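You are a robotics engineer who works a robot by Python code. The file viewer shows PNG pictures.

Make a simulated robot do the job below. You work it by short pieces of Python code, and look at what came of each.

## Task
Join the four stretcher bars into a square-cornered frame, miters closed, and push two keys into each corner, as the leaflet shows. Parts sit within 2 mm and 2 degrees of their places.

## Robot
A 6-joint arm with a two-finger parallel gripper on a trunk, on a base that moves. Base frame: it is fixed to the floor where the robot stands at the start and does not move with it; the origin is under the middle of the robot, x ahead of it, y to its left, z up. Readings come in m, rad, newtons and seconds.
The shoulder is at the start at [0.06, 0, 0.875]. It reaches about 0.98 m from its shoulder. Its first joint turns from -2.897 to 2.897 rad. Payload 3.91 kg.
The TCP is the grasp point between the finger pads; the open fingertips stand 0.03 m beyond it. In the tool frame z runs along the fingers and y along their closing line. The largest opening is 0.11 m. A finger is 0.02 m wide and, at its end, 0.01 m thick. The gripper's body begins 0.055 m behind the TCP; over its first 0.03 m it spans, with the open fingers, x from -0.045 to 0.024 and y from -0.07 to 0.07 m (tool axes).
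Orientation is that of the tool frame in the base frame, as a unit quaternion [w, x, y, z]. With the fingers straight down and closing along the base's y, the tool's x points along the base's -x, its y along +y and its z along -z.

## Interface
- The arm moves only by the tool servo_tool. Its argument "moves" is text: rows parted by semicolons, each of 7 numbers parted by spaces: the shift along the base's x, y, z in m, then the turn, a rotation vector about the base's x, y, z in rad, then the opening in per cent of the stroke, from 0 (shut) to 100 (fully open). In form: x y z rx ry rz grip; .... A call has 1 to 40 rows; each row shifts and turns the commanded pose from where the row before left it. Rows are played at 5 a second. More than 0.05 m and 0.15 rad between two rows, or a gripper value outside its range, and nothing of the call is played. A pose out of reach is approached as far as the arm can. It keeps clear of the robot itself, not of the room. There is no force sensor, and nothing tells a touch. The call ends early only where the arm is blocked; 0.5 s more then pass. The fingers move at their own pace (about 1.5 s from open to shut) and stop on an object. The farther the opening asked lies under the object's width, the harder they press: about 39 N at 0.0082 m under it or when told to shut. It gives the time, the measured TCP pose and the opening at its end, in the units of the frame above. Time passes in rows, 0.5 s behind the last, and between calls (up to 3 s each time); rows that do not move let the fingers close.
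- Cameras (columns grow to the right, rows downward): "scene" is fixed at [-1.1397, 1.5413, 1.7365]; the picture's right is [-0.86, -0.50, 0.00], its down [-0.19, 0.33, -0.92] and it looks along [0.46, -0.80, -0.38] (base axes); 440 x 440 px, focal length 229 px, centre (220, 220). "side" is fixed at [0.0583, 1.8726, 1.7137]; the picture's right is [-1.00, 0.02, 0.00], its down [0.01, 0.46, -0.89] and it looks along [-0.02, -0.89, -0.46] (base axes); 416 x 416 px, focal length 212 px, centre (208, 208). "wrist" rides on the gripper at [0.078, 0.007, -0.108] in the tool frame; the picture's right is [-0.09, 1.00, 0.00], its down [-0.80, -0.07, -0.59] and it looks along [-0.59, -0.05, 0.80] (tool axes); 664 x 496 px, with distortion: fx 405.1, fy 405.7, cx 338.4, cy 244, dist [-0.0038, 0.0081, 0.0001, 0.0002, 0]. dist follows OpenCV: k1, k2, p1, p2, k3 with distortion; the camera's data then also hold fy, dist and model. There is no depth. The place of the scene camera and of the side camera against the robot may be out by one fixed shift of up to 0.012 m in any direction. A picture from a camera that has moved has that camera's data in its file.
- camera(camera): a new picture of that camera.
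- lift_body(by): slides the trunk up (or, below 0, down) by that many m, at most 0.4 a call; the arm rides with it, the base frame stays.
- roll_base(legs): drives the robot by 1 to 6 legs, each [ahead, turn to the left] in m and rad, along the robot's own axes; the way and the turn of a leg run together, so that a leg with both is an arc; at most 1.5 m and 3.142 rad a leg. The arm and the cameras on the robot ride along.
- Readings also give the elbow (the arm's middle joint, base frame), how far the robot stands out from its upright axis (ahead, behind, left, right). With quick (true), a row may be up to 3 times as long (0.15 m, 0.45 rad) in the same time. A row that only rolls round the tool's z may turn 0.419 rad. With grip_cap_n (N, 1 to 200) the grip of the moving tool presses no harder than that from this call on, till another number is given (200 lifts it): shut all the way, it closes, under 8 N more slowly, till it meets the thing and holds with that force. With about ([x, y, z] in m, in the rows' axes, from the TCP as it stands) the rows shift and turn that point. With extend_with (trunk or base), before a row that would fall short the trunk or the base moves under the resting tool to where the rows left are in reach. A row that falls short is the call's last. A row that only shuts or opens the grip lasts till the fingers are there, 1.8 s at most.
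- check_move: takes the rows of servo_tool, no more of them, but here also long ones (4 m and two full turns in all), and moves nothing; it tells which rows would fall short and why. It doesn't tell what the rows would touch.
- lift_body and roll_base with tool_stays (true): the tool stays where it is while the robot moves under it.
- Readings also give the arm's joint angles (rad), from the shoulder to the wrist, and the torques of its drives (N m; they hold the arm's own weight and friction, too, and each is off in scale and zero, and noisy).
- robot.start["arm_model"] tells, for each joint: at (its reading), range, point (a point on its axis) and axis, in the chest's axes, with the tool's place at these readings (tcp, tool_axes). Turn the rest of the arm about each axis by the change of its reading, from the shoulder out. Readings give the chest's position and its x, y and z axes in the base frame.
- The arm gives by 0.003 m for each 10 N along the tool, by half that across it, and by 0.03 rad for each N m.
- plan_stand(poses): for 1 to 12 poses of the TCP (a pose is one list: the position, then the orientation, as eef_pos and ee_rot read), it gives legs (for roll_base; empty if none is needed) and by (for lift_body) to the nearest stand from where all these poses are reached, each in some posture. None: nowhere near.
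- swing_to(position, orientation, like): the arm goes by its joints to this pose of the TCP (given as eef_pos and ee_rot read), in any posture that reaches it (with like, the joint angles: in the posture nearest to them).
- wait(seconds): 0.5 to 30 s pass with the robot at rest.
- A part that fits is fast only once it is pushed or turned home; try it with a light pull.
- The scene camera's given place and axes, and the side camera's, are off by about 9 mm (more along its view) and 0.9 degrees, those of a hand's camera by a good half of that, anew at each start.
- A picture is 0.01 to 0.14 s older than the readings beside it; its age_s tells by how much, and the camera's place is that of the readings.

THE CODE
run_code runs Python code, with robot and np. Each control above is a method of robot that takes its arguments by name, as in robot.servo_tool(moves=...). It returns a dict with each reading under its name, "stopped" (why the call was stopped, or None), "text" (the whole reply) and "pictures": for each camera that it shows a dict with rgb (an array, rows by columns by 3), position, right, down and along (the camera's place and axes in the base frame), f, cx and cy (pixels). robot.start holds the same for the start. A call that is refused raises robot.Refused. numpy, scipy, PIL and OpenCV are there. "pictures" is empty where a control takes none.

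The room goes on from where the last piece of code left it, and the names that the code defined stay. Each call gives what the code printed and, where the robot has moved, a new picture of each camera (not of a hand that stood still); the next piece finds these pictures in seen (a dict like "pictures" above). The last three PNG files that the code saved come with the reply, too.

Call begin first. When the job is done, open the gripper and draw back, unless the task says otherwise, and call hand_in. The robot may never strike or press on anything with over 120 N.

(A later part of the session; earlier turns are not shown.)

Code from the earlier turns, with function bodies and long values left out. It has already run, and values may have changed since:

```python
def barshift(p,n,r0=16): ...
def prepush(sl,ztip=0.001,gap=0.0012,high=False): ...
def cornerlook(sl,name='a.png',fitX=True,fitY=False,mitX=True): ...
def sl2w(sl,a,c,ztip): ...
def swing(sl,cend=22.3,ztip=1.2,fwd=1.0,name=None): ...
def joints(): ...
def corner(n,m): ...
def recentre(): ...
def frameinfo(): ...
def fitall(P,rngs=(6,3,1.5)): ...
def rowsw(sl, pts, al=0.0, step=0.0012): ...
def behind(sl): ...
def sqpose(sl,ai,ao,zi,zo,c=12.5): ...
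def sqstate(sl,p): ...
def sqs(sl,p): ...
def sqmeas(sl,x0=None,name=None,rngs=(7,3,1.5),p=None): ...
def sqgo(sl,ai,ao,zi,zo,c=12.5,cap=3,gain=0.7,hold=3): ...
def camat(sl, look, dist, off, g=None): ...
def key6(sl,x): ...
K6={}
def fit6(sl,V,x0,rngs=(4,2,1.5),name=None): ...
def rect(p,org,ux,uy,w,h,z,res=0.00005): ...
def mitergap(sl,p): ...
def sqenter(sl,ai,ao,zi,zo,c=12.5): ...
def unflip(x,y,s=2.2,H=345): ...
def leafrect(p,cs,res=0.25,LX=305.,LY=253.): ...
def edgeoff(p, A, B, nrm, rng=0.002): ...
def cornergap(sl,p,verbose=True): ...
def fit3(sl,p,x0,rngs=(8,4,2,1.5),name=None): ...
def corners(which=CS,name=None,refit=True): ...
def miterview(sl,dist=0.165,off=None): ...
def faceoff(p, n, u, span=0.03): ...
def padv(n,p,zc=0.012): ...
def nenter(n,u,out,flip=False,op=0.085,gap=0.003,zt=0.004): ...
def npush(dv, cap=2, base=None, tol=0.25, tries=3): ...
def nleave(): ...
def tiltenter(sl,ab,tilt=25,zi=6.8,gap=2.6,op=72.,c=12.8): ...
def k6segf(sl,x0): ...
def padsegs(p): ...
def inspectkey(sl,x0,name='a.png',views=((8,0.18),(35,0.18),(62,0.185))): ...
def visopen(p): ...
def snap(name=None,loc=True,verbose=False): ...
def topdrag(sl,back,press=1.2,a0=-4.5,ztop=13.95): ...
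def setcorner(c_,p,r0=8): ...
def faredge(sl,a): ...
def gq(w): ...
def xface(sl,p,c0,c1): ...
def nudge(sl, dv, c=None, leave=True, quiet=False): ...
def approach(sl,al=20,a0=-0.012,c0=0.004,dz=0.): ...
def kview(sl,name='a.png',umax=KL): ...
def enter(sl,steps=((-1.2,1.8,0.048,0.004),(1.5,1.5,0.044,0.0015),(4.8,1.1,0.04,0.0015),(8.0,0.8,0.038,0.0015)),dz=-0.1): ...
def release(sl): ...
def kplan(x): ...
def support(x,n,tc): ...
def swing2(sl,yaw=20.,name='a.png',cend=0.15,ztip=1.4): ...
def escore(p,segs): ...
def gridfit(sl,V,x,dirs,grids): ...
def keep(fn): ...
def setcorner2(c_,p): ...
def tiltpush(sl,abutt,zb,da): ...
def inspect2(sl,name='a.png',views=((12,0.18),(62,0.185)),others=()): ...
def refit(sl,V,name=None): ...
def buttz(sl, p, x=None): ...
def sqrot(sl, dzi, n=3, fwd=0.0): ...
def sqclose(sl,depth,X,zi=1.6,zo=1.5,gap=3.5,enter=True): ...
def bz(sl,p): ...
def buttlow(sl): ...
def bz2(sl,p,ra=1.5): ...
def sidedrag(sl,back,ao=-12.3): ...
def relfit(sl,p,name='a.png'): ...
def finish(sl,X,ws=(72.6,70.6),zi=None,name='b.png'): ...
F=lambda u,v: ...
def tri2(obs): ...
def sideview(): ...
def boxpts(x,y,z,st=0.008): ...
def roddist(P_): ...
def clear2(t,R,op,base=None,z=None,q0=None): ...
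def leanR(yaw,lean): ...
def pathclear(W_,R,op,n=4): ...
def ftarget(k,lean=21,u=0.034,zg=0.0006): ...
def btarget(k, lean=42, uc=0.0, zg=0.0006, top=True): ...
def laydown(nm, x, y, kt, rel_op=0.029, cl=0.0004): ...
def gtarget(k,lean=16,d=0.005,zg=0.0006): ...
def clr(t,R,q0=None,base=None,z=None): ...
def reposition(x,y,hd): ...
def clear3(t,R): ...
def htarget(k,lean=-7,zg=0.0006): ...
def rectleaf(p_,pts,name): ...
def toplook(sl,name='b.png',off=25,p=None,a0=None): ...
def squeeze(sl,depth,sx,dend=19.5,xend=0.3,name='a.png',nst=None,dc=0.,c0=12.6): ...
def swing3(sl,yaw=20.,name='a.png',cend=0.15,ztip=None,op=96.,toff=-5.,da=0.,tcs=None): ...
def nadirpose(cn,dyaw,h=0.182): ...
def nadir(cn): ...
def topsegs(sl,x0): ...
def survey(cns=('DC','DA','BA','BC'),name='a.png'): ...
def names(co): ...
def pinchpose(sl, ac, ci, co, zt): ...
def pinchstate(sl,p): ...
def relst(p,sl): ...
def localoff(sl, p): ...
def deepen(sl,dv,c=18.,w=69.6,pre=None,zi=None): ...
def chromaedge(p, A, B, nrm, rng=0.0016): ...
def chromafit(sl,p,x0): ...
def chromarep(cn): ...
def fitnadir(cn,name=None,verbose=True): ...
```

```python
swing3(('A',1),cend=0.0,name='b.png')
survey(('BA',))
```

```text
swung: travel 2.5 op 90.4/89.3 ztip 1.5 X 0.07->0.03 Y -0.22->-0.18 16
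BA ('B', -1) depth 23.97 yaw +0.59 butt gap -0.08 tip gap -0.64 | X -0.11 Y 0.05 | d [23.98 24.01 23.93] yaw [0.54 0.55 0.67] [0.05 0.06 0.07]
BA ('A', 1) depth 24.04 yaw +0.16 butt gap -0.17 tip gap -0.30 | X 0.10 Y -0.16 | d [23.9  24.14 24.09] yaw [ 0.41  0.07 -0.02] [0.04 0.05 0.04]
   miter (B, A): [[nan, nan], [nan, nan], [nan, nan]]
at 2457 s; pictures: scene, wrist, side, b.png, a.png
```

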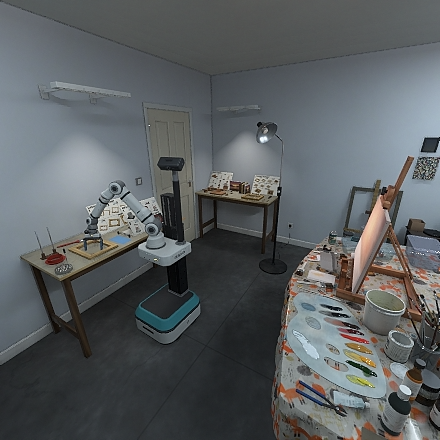

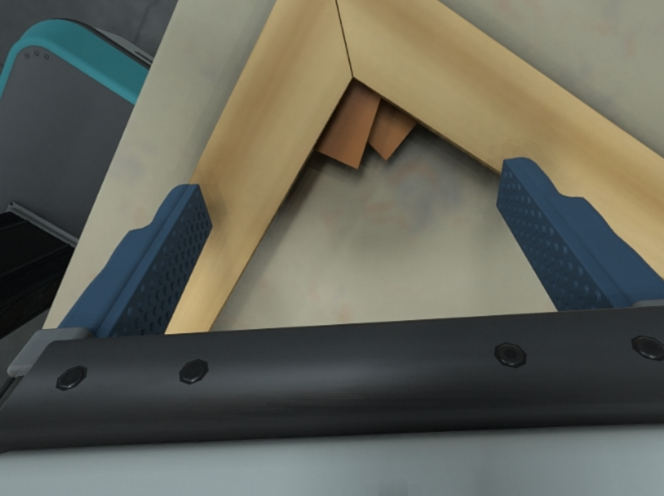

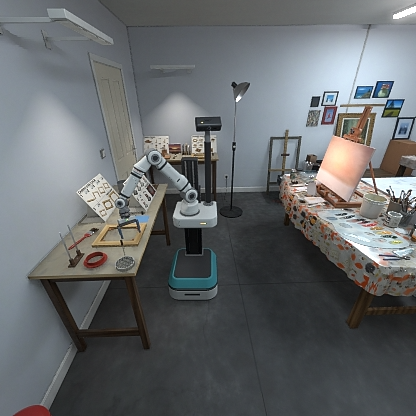

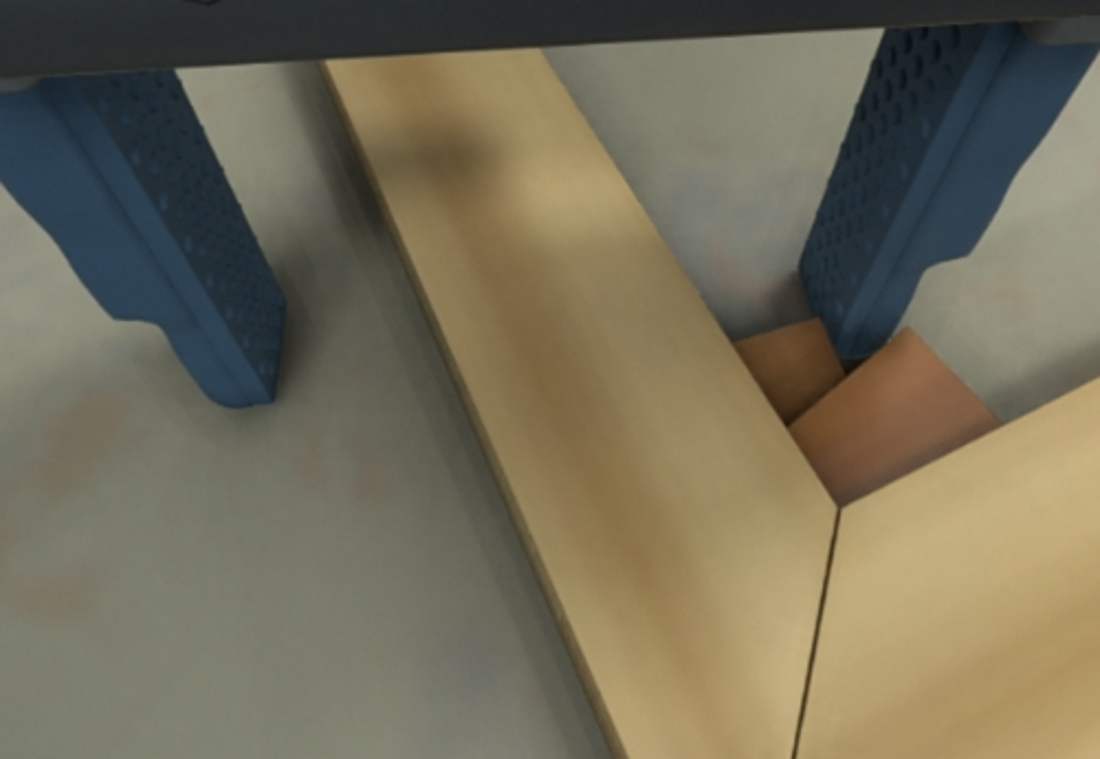

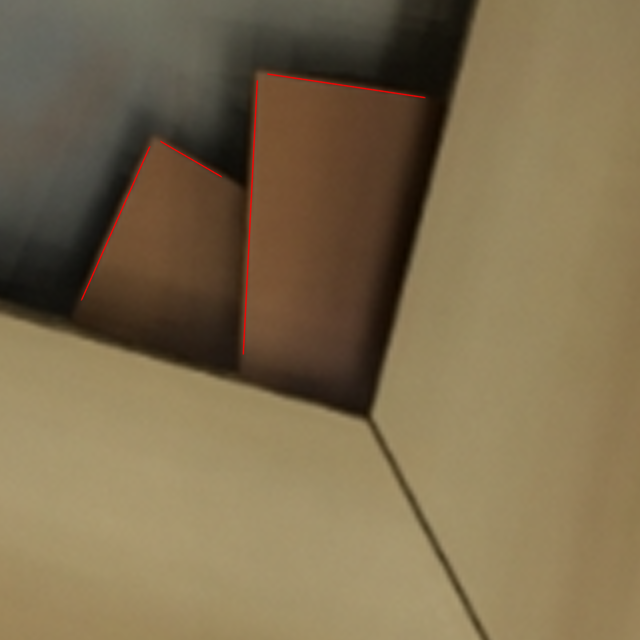

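```python
swing3(('B',-1),cend=-0.5,name='b.png')
survey(('BA',))
```

```text
swung: travel 4.2 op 87.4/86.9 ztip 3.5 X 0.01->-0.14 Y -0.09->0.04 0
BA ('B', -1) depth 24.06 yaw -0.15 butt gap -0.29 tip gap -0.13 | X -0.07 Y 0.29 | d [24.05 24.12 24.02] yaw [-0.12 -0.23 -0.1 ] [0.03 0.05 0.07]
BA ('A', 1) depth 23.99 yaw +0.25 butt gap -0.15 tip gap -0.37 | X 0.34 Y -0.12 | d [23.89 24.05 24.05] yaw [0.59 0.1  0.06] [0.03 0.03 0.04]
   miter (B, A): [[nan, nan], [nan, nan], [nan, nan]]
at 2472 s; pictures: scene, wrist, side, b.png, a.png
```

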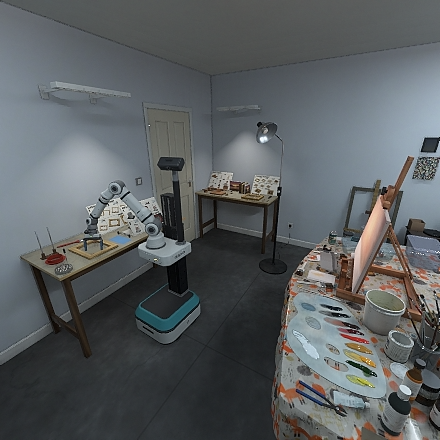

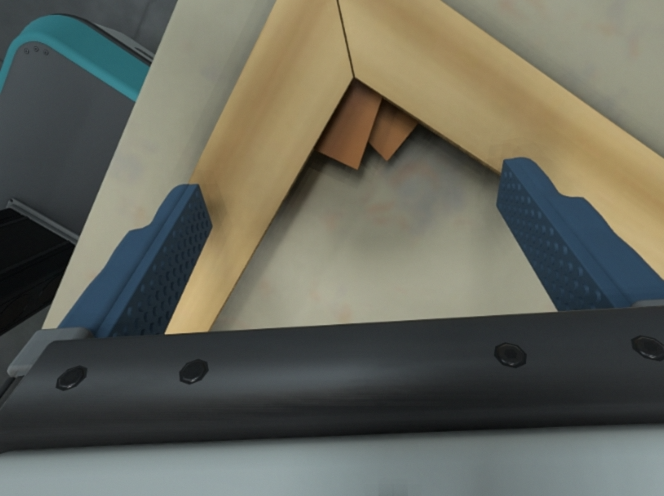

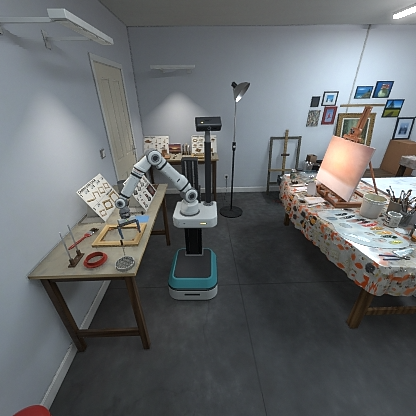

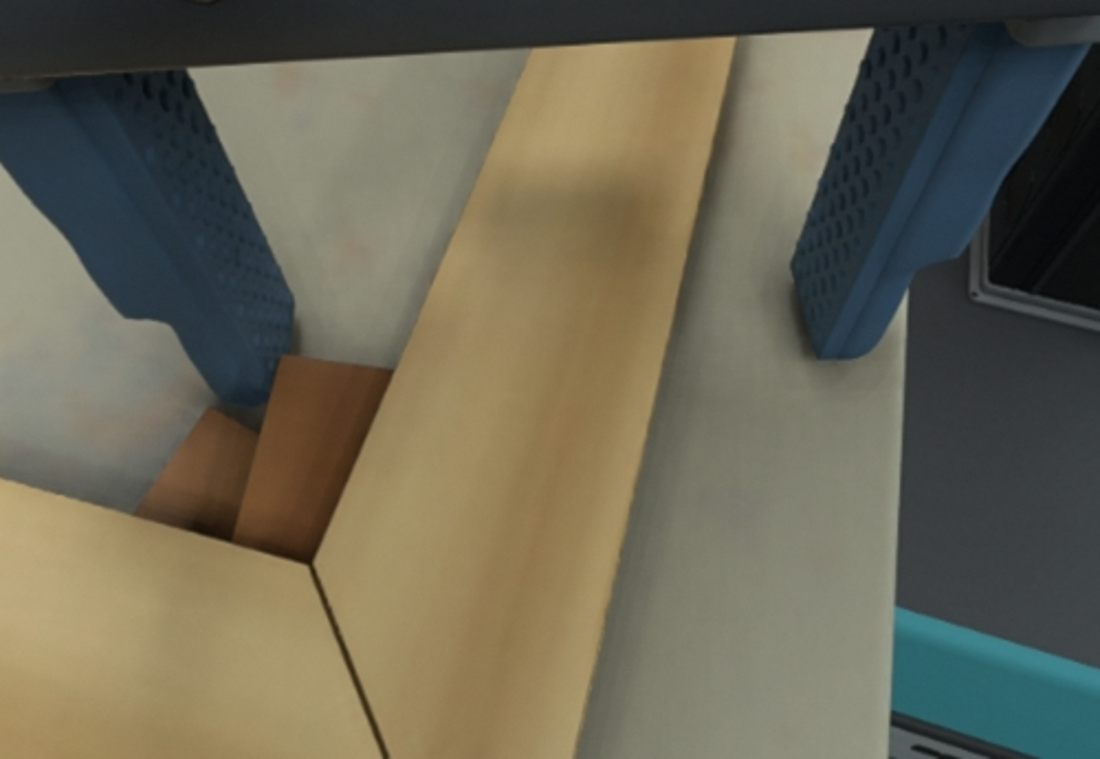

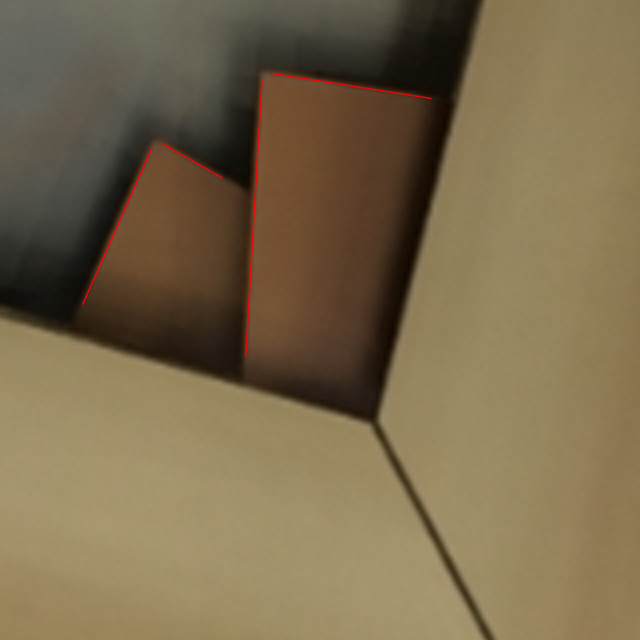

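```python
print(keep(lambda:corners([('B',-1),('B',1),('D',-1),('D',1)],'a.png')));frameinfo()
```

```text
('B', -1) X in/out 0.03 -0.19  Y in/out 0.15 -0.03 line [0.09 0.07 0.04] gap [0.85 0.68 0.72] => B out by 0.44, A out by 0.63
('B', 1) X in/out 0.15 -0.05  Y in/out 0.16 0.00 line [ 0.05 -0.03  0.06] gap [0.29 0.27 0.37] => B out by 0.18, C out by 0.26
('D', -1) X in/out 0.12 0.05  Y in/out 0.04 0.02 line [-0.2  -0.2  -0.21] gap [0.52 0.41 0.26] => D out by 0.57, C out by -0.01
('D', 1) X in/out -0.01 -0.09  Y in/out -0.05 -0.18 line [-0.1   0.06 -0.05] gap [0.32 0.37 0.27] => D out by 0.27, A out by 0.18
{('B', -1): array([0.4364, 0.6281]), ('B', 1): array([0.1801, 0.2593]), ('D', -1): array([ 0.5677, -0.0082]), ('D', 1): array([0.2681, 0.1816])}
inner lengths {'A': np.float64(177.86), 'B': np.float64(228.72), 'C': np.float64(177.81), 'D': np.float64(228.36)} angle errors {'DC': np.float64(0.13), 'DA': np.float64(0.01), 'BC': np.float64(0.11), 'BA': np.float64(-0.0)}
{'A': (array([543.63, 609.82]), np.float64(90.18)), 'B': (array([657.71, 699.1 ]), np.float64(0.18)), 'C': (array([772.17, 610.55]), np.float64(270.06)), 'D': (array([658.09, 521.27]), np.float64(180.19))}
at 2488 s; pictures: scene, wrist, side, a.png
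```

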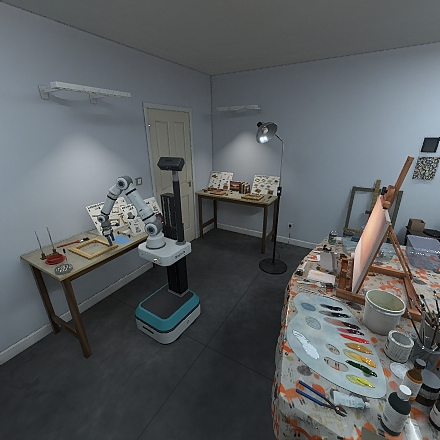

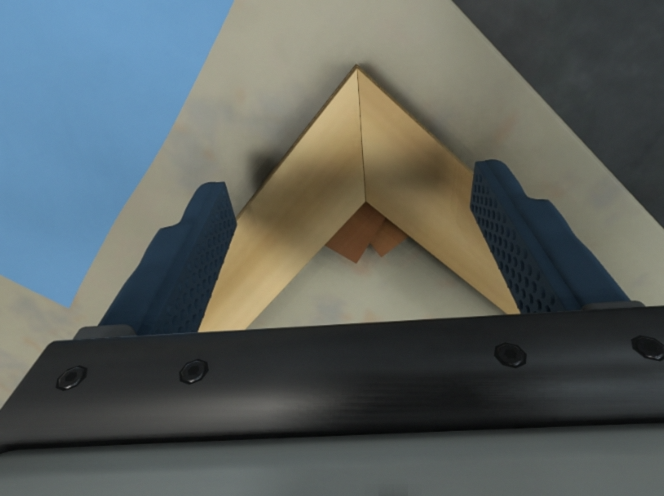

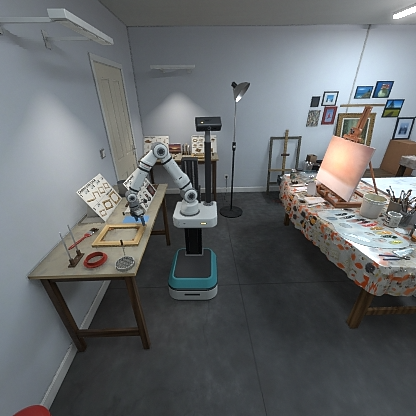

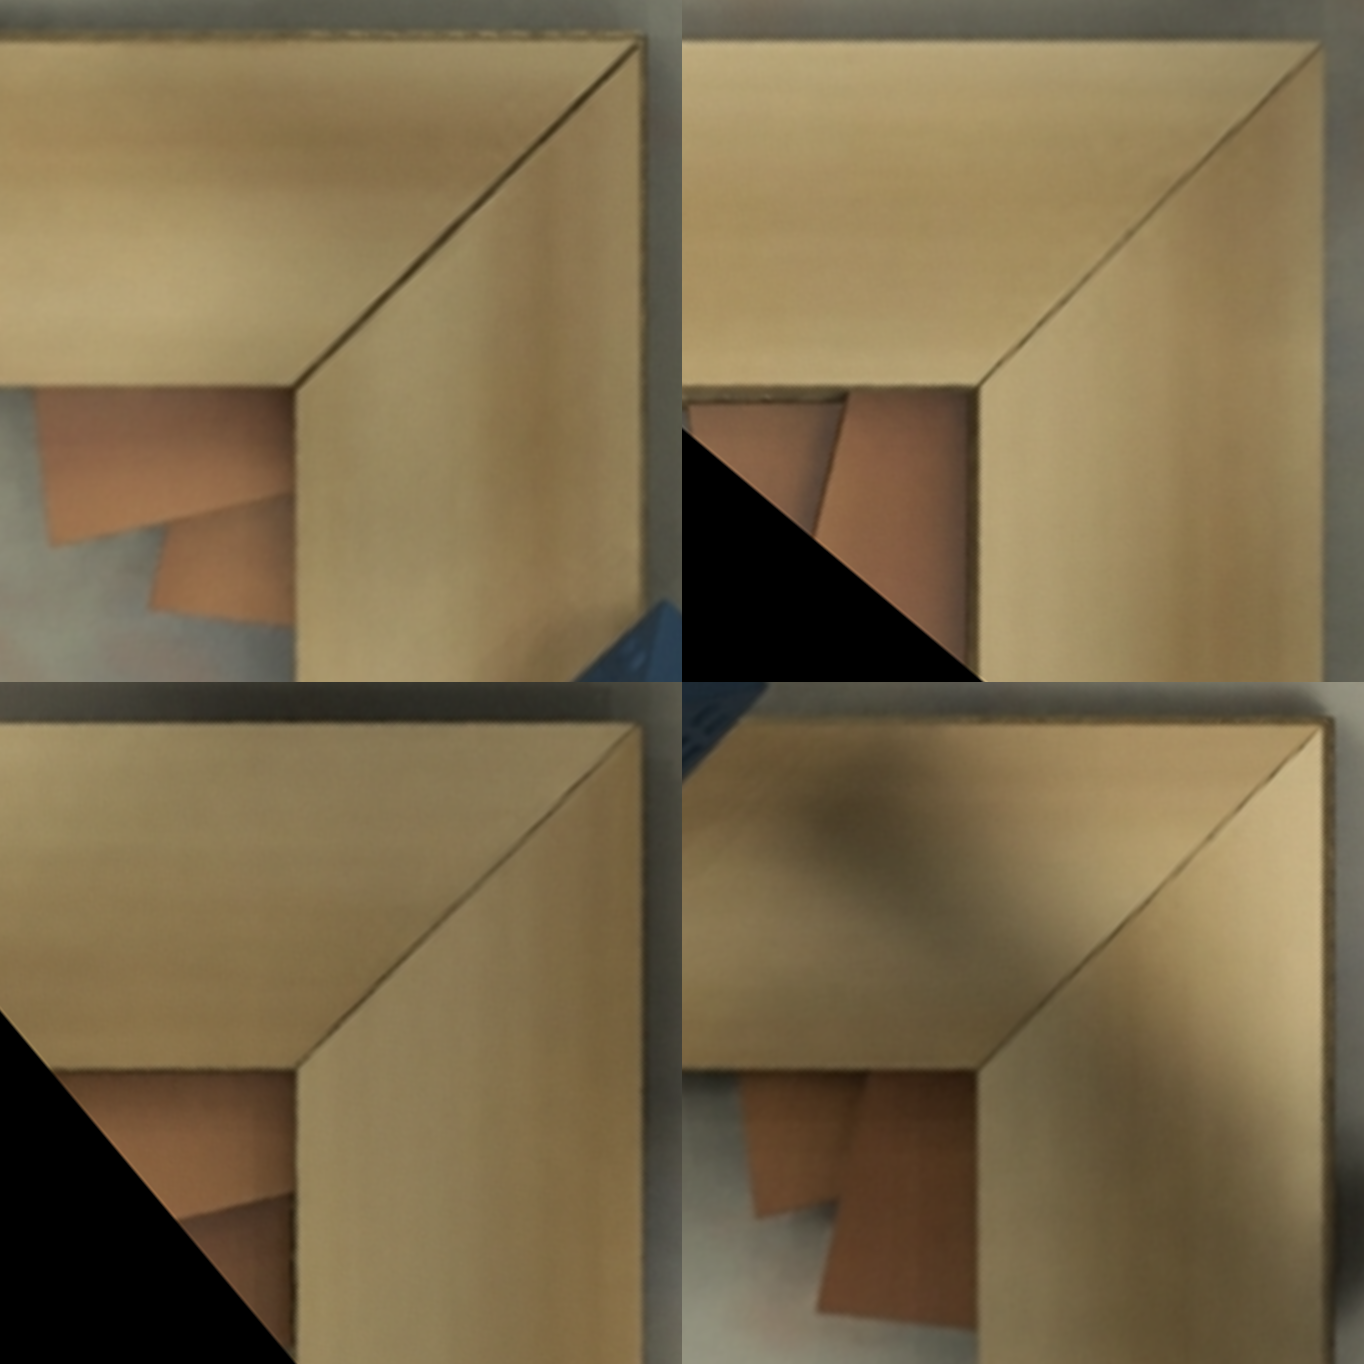

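```python
p=nudge(('A',1),-0.2)
survey(('BA',))
```

```text
nudge ('A', 1) want -0.16 at the finger, moved -0.52; op 84.4/84.1 10
BA ('B', -1) depth 23.91 yaw +0.16 butt gap -0.10 tip gap -0.24 | X -0.06 Y -0.63 | d [23.83 23.99 23.91] yaw [0.15 0.07 0.26] [0.07 0.07 0.06]
BA ('A', 1) depth 23.98 yaw +0.23 butt gap -0.02 tip gap -0.22 | X -0.62 Y -0.06 | d [23.85 24.02 24.08] yaw [ 0.53  0.24 -0.07] [0.04 0.04 0.04]
   miter (B, A): [[nan, nan], [nan, nan], [nan, nan]]
at 2505 s; pictures: scene, wrist, side, a.png
```

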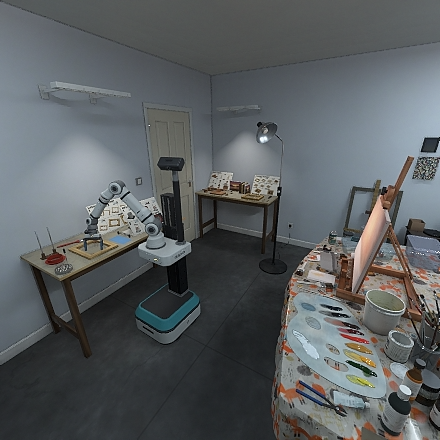

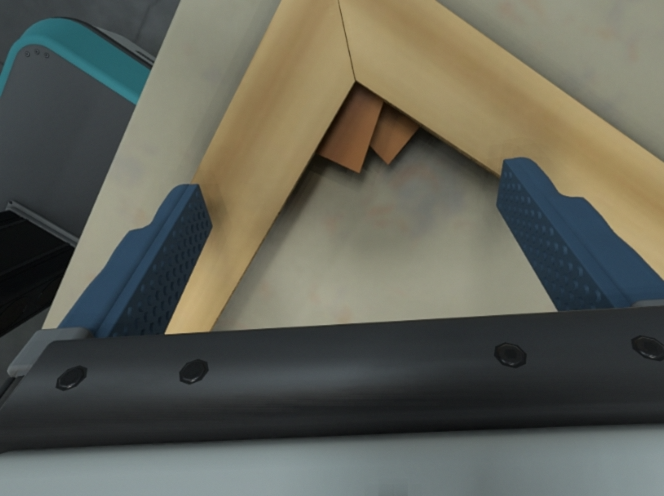

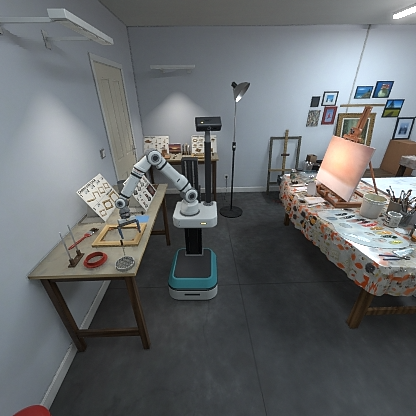

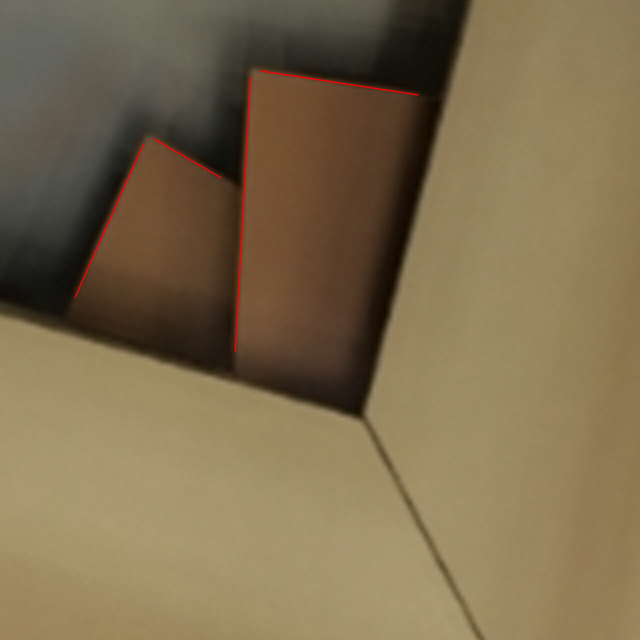

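```python
print(keep(lambda:corners([('B',-1),('B',1),('D',-1),('D',1)],'b.png')));frameinfo()
survey(('DA','DC','BC','BA'))
```

```text
('B', -1) X in/out 0.04 -0.24  Y in/out 0.10 -0.06 line [-0.18 -0.22 -0.31] gap [0.54 0.23 0.3 ] => B out by 0.59, A out by -0.09
('B', 1) X in/out 0.20 0.01  Y in/out 0.16 -0.03 line [ 0.04 -0.03  0.07] gap [0.21 0.26 0.41] => B out by 0.17, C out by 0.24
('D', -1) X in/out 0.13 0.03  Y in/out 0.06 0.02 line [-0.23 -0.15 -0.25] gap [0.45 0.41 0.28] => D out by 0.57, C out by -0.03
('D', 1) X in/out -0.06 -0.04  Y in/out -0.06 -0.17 line [-0.07 -0.01  0.06] gap [0.28 0.33 0.29] => D out by 0.22, A out by 0.20
{('B', -1): array([ 0.5887, -0.0859]), ('B', 1): array([0.1711, 0.2427]), ('D', -1): array([ 0.5686, -0.0299]), ('D', 1): array([0.2248, 0.1982])}
inner lengths {'A': np.float64(177.88), 'B': np.float64(228.11), 'C': np.float64(177.78), 'D': np.float64(228.35)} angle errors {'DC': np.float64(0.12), 'DA': np.float64(0.2), 'BC': np.float64(0.09), 'BA': np.float64(0.17)}
{'A': (array([543.98, 609.88]), np.float64(89.98)), 'B': (array([658.07, 699.12]), np.float64(0.15)), 'C': (array([772.21, 610.53]), np.float64(270.06)), 'D': (array([658.12, 521.29]), np.float64(180.17))}
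DA ('A', -1) depth 24.21 yaw -0.19 butt gap -0.12 tip gap 0.09 | X -0.01 Y 0.07 | d [24.22 24.25 24.17] yaw [-0.16 -0.26 -0.13] [0.04 0.03 0.03]
DA ('D', 1) depth 24.19 yaw -0.33 butt gap -0.02 tip gap 0.33 | X 0.02 Y 0.04 | d [24.22 24.22 24.12] yaw [-0.42 -0.36 -0.22] [0.04 0.03 0.04]
   miter (A, D): [[nan, nan], [nan, nan], [1.37, -0.92]]
DC ('D', -1) depth 24.37 yaw -0.13 butt gap -0.08 tip gap 0.07 | X 0.08 Y 0.20 | d [24.4  24.38 24.35] yaw [-0.16 -0.22 -0.01] [0.03 0.03 0.03]
DC ('C', 1) depth 24.36 yaw -0.21 butt gap -0.01 tip gap 0.22 | X 0.23 Y 0.05 | d [24.37 24.34 24.37] yaw [-0.17 -0.16 -0.31] [0.04 0.05 0.04]
   miter (D, C): [[0.43, 0.08], [0.41, 0.1], [nan, nan]]
BC ('C', -1) depth 24.18 yaw -0.06 butt gap -0.16 tip gap -0.08 | X -0.01 Y 0.10 | d [24.18 24.18 24.17] yaw [-0.03  0.   -0.16] [0.04 0.05 0.03]
BC ('B', 1) depth 24.55 yaw +0.28 butt gap 0.15 tip gap -0.11 | X 0.08 Y 0.01 | d [24.54 24.57 24.54] yaw [0.38 0.17 0.3 ] [0.03 0.04 0.04]
   miter (C, B): [[nan, nan], [0.25, 0.21], [0.25, 0.2]]
BA ('B', -1) depth 23.83 yaw +0.52 butt gap -0.04 tip gap -0.52 | X -0.08 Y -0.05 | d [23.78 23.86 23.87] yaw [0.54 0.53 0.49] [0.04 0.05 0.06]
BA ('A', 1) depth 23.97 yaw +0.30 butt gap -0.02 tip gap -0.29 | X -0.00 Y -0.12 | d [23.82 24.05 24.03] yaw [0.62 0.18 0.11] [0.03 0.04 0.04]
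   miter (B, A): [[nan, nan], [nan, nan], [nan, nan]]
at 2550 s; pictures: scene, wrist, side, b.png, a.png
```

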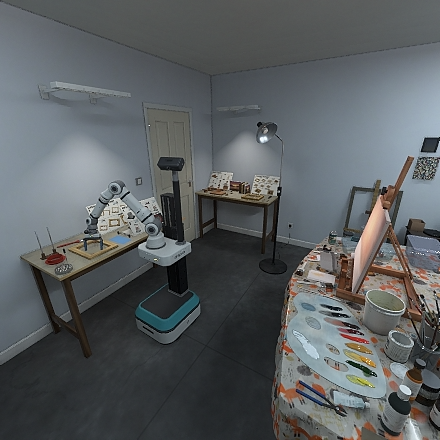

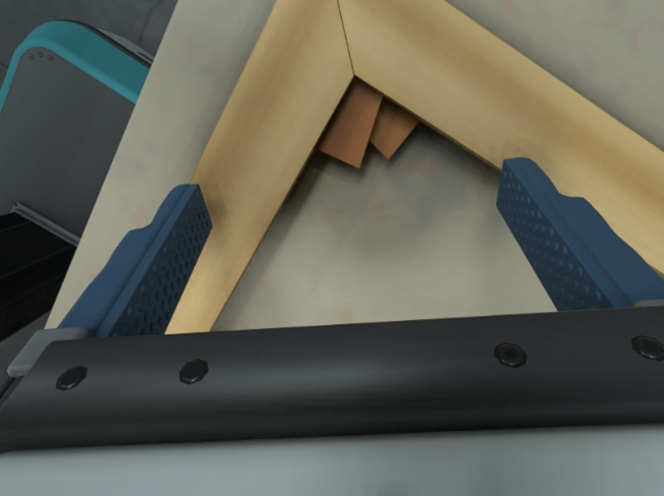

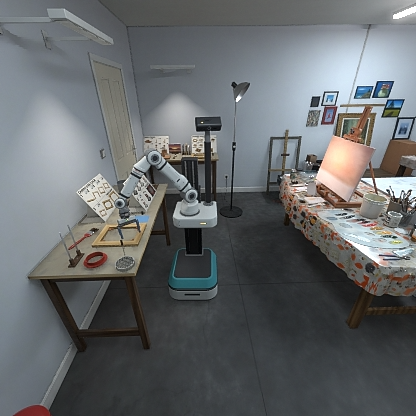

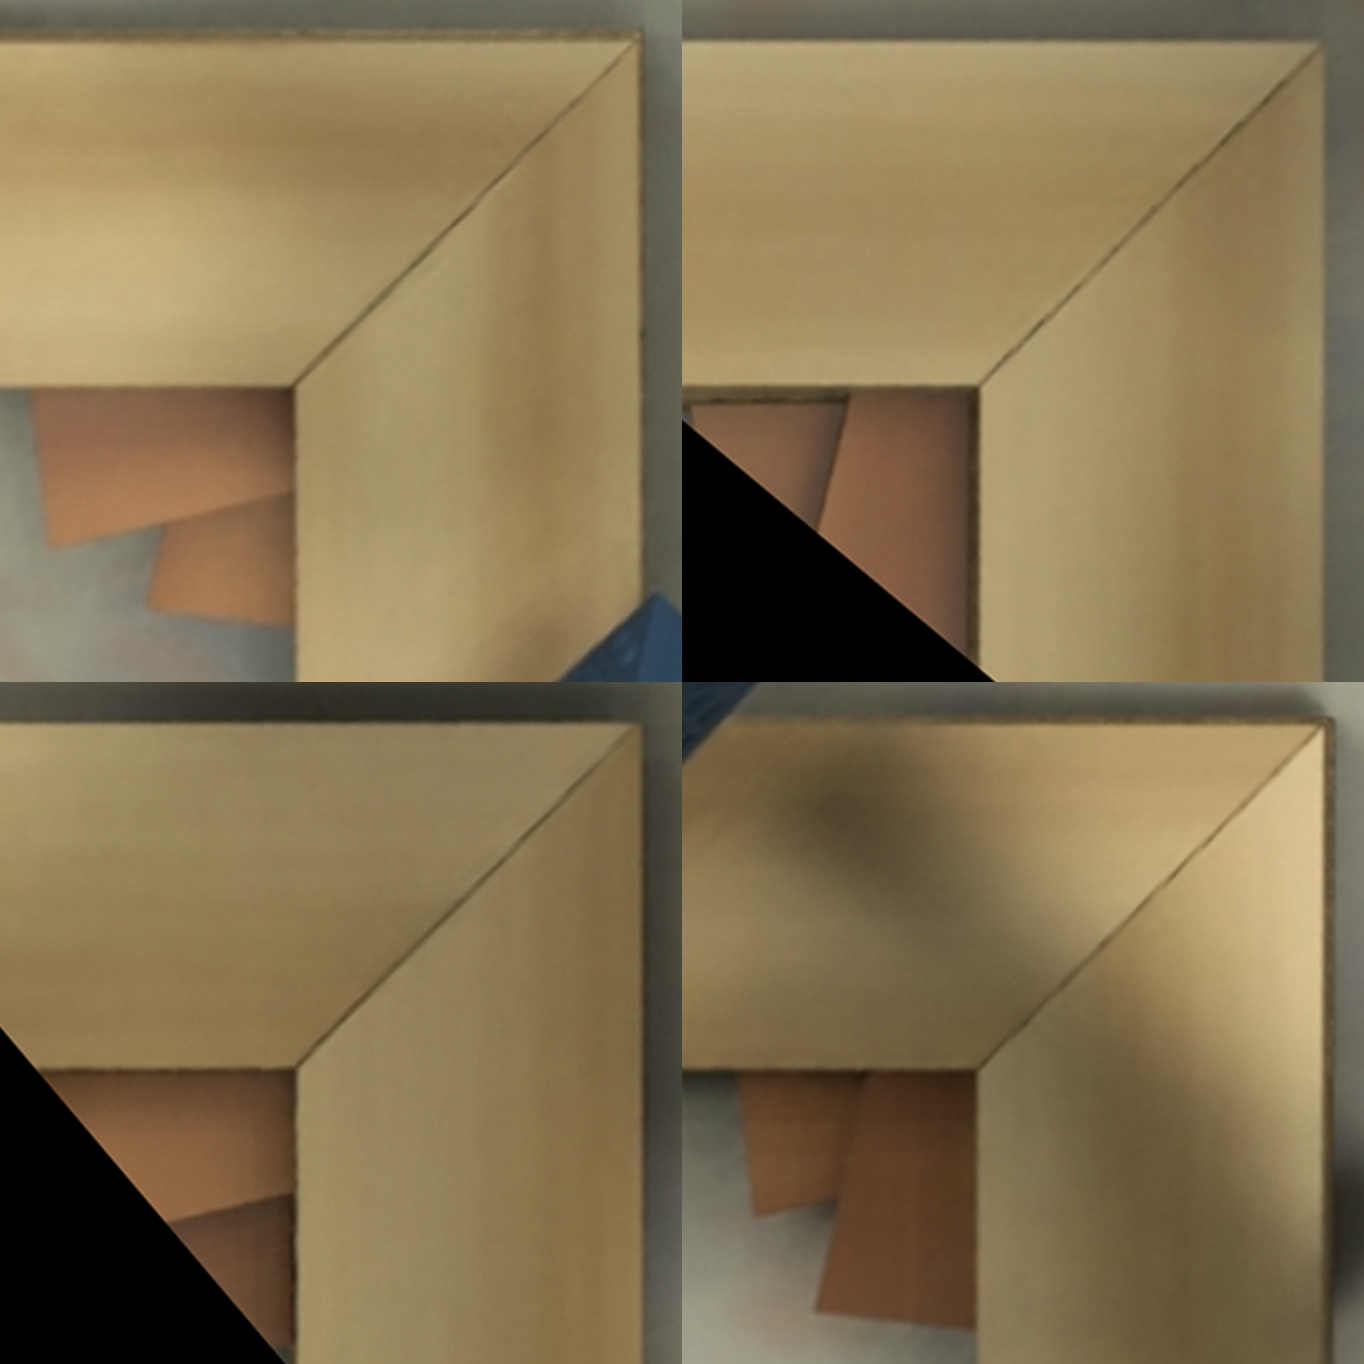

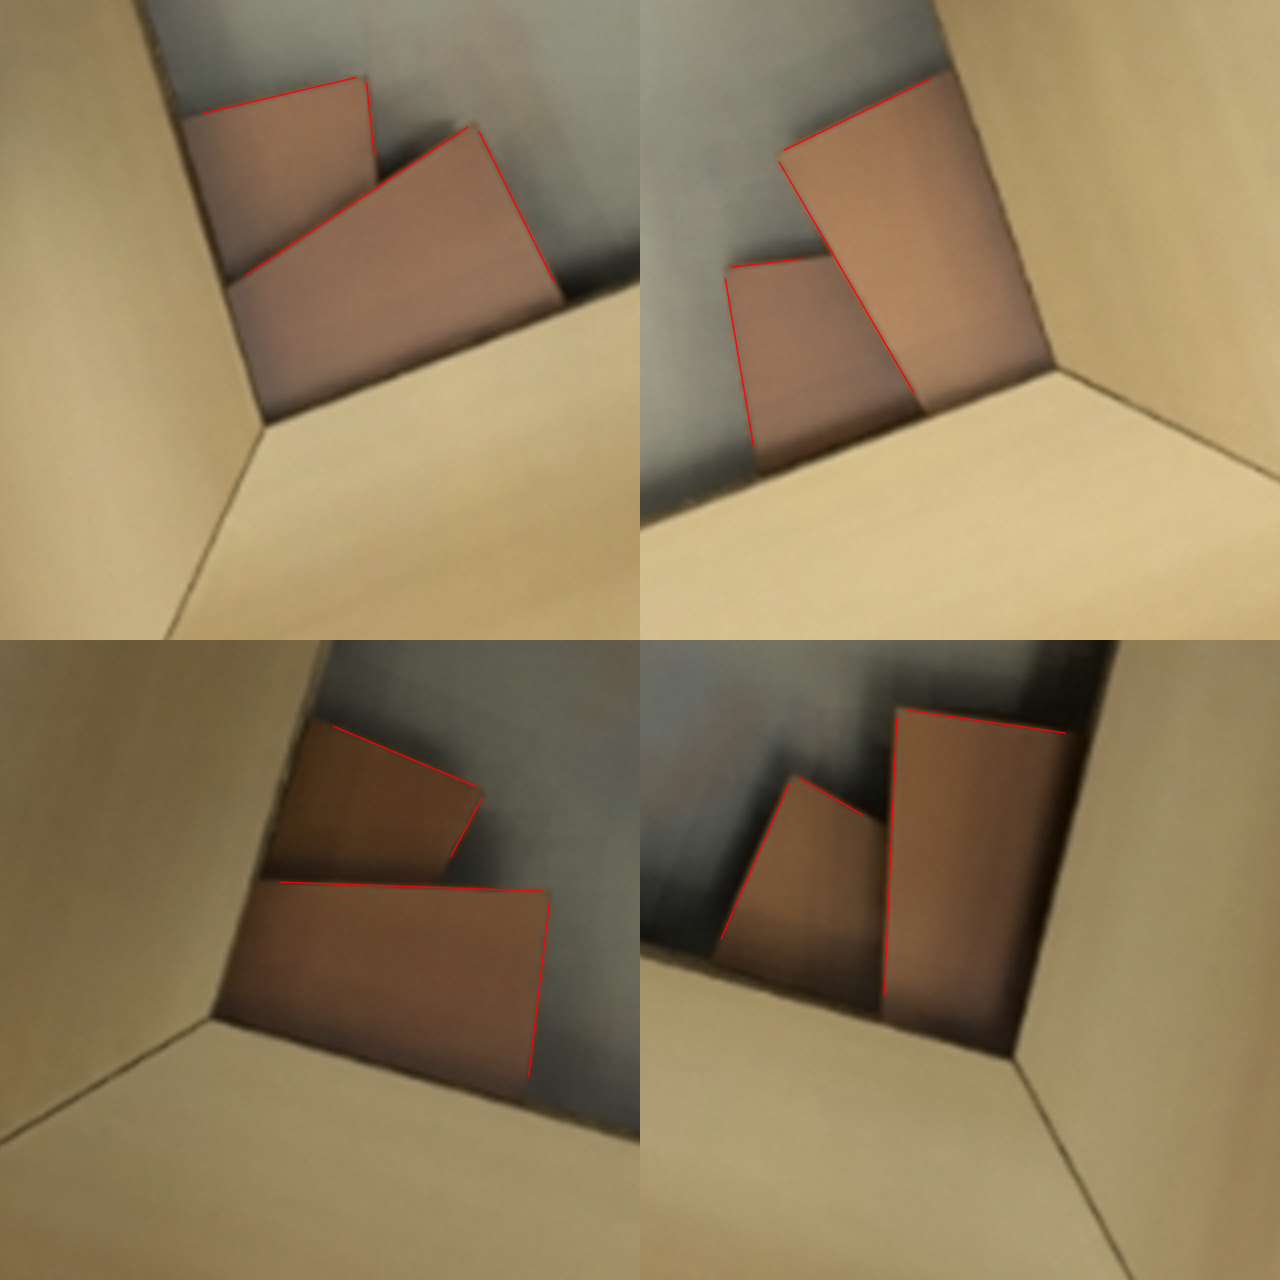

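```python
p=deepen(('B',-1),-0.2,c=14.0)
p=deepen(('A',1),0.15,c=14.5)
survey(('BA',))
```

```text
('B', -1) open  inner a -37.0 c 14.4 z 6.3 | outer a 42.9 c 14.9 z 6.0 | op 79.9 off 0.20 0
   shut  inner a -31.8 c 14.5 z 5.9 | outer a 38.1 c 14.9 z 5.6 | op 69.9 bar moved 0.04 (want -0.20)
   ('A', 1) open  inner a -36.3 c 14.3 z 2.5 | outer a 43.7 c 13.9 z 2.4 | op 80.0 off 0.17 0
   shut  inner a -31.5 c 14.1 z 2.1 | outer a 38.5 c 13.7 z 2.0 | op 70.0 bar moved -0.09 (want 0.15)
BA ('B', -1) depth 24.36 yaw +0.04 butt gap -0.22 tip gap -0.23 | X 0.05 Y 0.12 | d [24.34 24.42 24.31] yaw [-0.07 -0.07  0.27] [0.04 0.06 0.06]
BA ('A', 1) depth 24.66 yaw -0.13 butt gap -0.16 tip gap -0.01 | X 0.16 Y -0.00 | d [24.56 24.72 24.71] yaw [ 0.08 -0.2  -0.27] [0.04 0.04 0.03]
   miter (B, A): [[nan, nan], [nan, nan], [nan, nan]]
at 2583 s; pictures: scene, wrist, side, a.png
```

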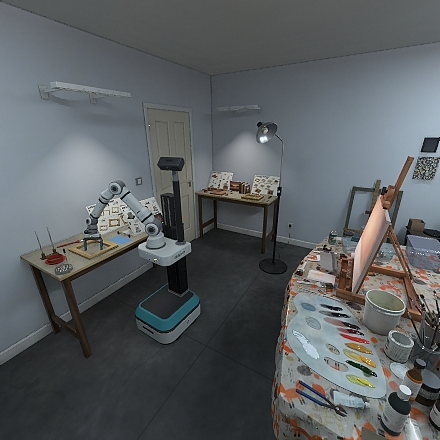

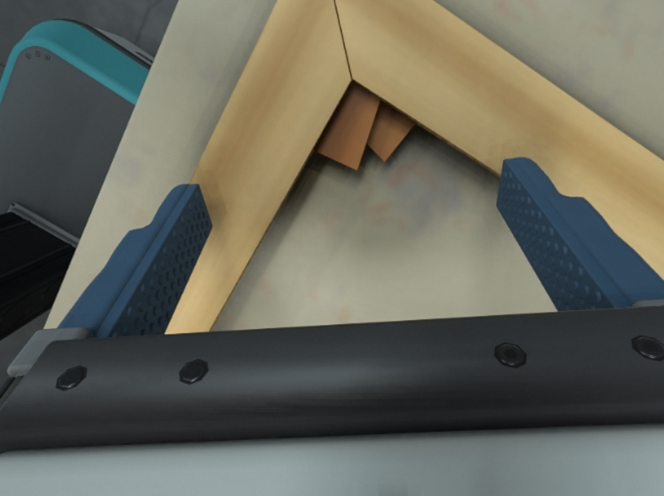

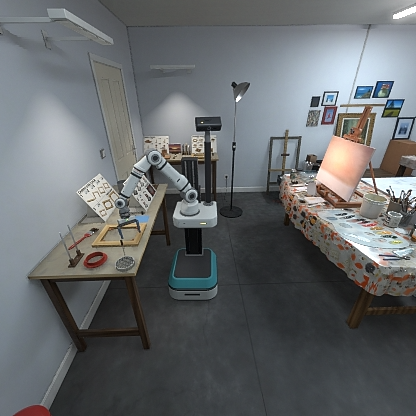

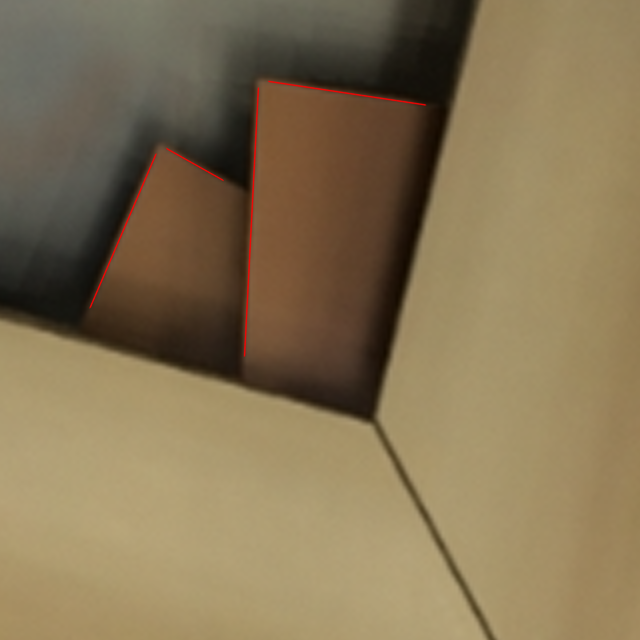

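```python
print(keep(lambda:corners([('B',-1),('B',1),('D',-1),('D',1)],'b.png')));frameinfo()
survey(('DA','BC','BA'))
```

```text
('B', -1) X in/out 0.02 -0.20  Y in/out 0.15 -0.08 line [-0.18 -0.17 -0.24] gap [0.7  0.42 0.51] => B out by 0.66, A out by 0.11
('B', 1) X in/out 0.21 0.01  Y in/out 0.15 -0.02 line [-0.01  0.02  0.07] gap [0.22 0.19 0.37] => B out by 0.15, C out by 0.22
('D', -1) X in/out 0.15 0.02  Y in/out 0.08 0.03 line [-0.18 -0.24 -0.19] gap [0.52 0.46 0.24] => D out by 0.58, C out by 0.00
('D', 1) X in/out -0.05 -0.08  Y in/out -0.04 -0.12 line [-0.09  0.06 -0.04] gap [0.3  0.33 0.29] => D out by 0.25, A out by 0.18
{('B', -1): array([0.6598, 0.1102]), ('B', 1): array([0.1467, 0.2214]), ('D', -1): array([0.5757, 0.0049]), ('D', 1): array([0.2505, 0.1842])}
inner lengths {'A': np.float64(177.99), 'B': np.float64(228.28), 'C': np.float64(177.82), 'D': np.float64(228.19)} angle errors {'DC': np.float64(0.12), 'DA': np.float64(0.09), 'BC': np.float64(0.08), 'BA': np.float64(0.05)}
{'A': (array([543.95, 609.93]), np.float64(90.08)), 'B': (array([657.97, 699.17]), np.float64(0.12)), 'C': (array([772.18, 610.51]), np.float64(270.05)), 'D': (array([658.16, 521.27]), np.float64(180.17))}
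DA ('A', -1) depth 24.14 yaw +0.02 butt gap -0.14 tip gap -0.14 | X 0.08 Y 0.03 | d [24.19 24.17 24.07] yaw [-0.02 -0.05  0.14] [0.03 0.03 0.04]
DA ('D', 1) depth 24.13 yaw -0.09 butt gap -0.02 tip gap 0.09 | X 0.01 Y 0.10 | d [24.15 24.17 24.07] yaw [ 0.04 -0.22 -0.09] [0.04 0.04 0.05]
   miter (A, D): [[nan, nan], [nan, nan], [0.72, -0.3]]
BC ('C', -1) depth 24.16 yaw -0.09 butt gap -0.18 tip gap -0.07 | X 0.03 Y 0.14 | d [24.15 24.16 24.17] yaw [-0.09 -0.14 -0.04] [0.04 0.04 0.04]
BC ('B', 1) depth 24.52 yaw +0.32 butt gap 0.10 tip gap -0.19 | X 0.12 Y 0.05 | d [24.52 24.52 24.53] yaw [0.19 0.44 0.33] [0.03 0.04 0.03]
   miter (C, B): [[nan, nan], [0.23, 0.18], [0.21, 0.19]]
BA ('B', -1) depth 24.38 yaw +0.00 butt gap -0.27 tip gap -0.25 | X -0.10 Y -0.12 | d [24.32 24.44 24.37] yaw [-0.11 -0.02  0.14] [0.05 0.04 0.05]
BA ('A', 1) depth 24.73 yaw -0.24 butt gap -0.21 tip gap 0.06 | X -0.10 Y -0.11 | d [24.68 24.77 24.74] yaw [-0.21 -0.26 -0.26] [0.03 0.04 0.04]
   miter (B, A): [[nan, nan], [nan, nan], [nan, nan]]
at 2620 s; pictures: scene, wrist, side, b.png, a.png
```

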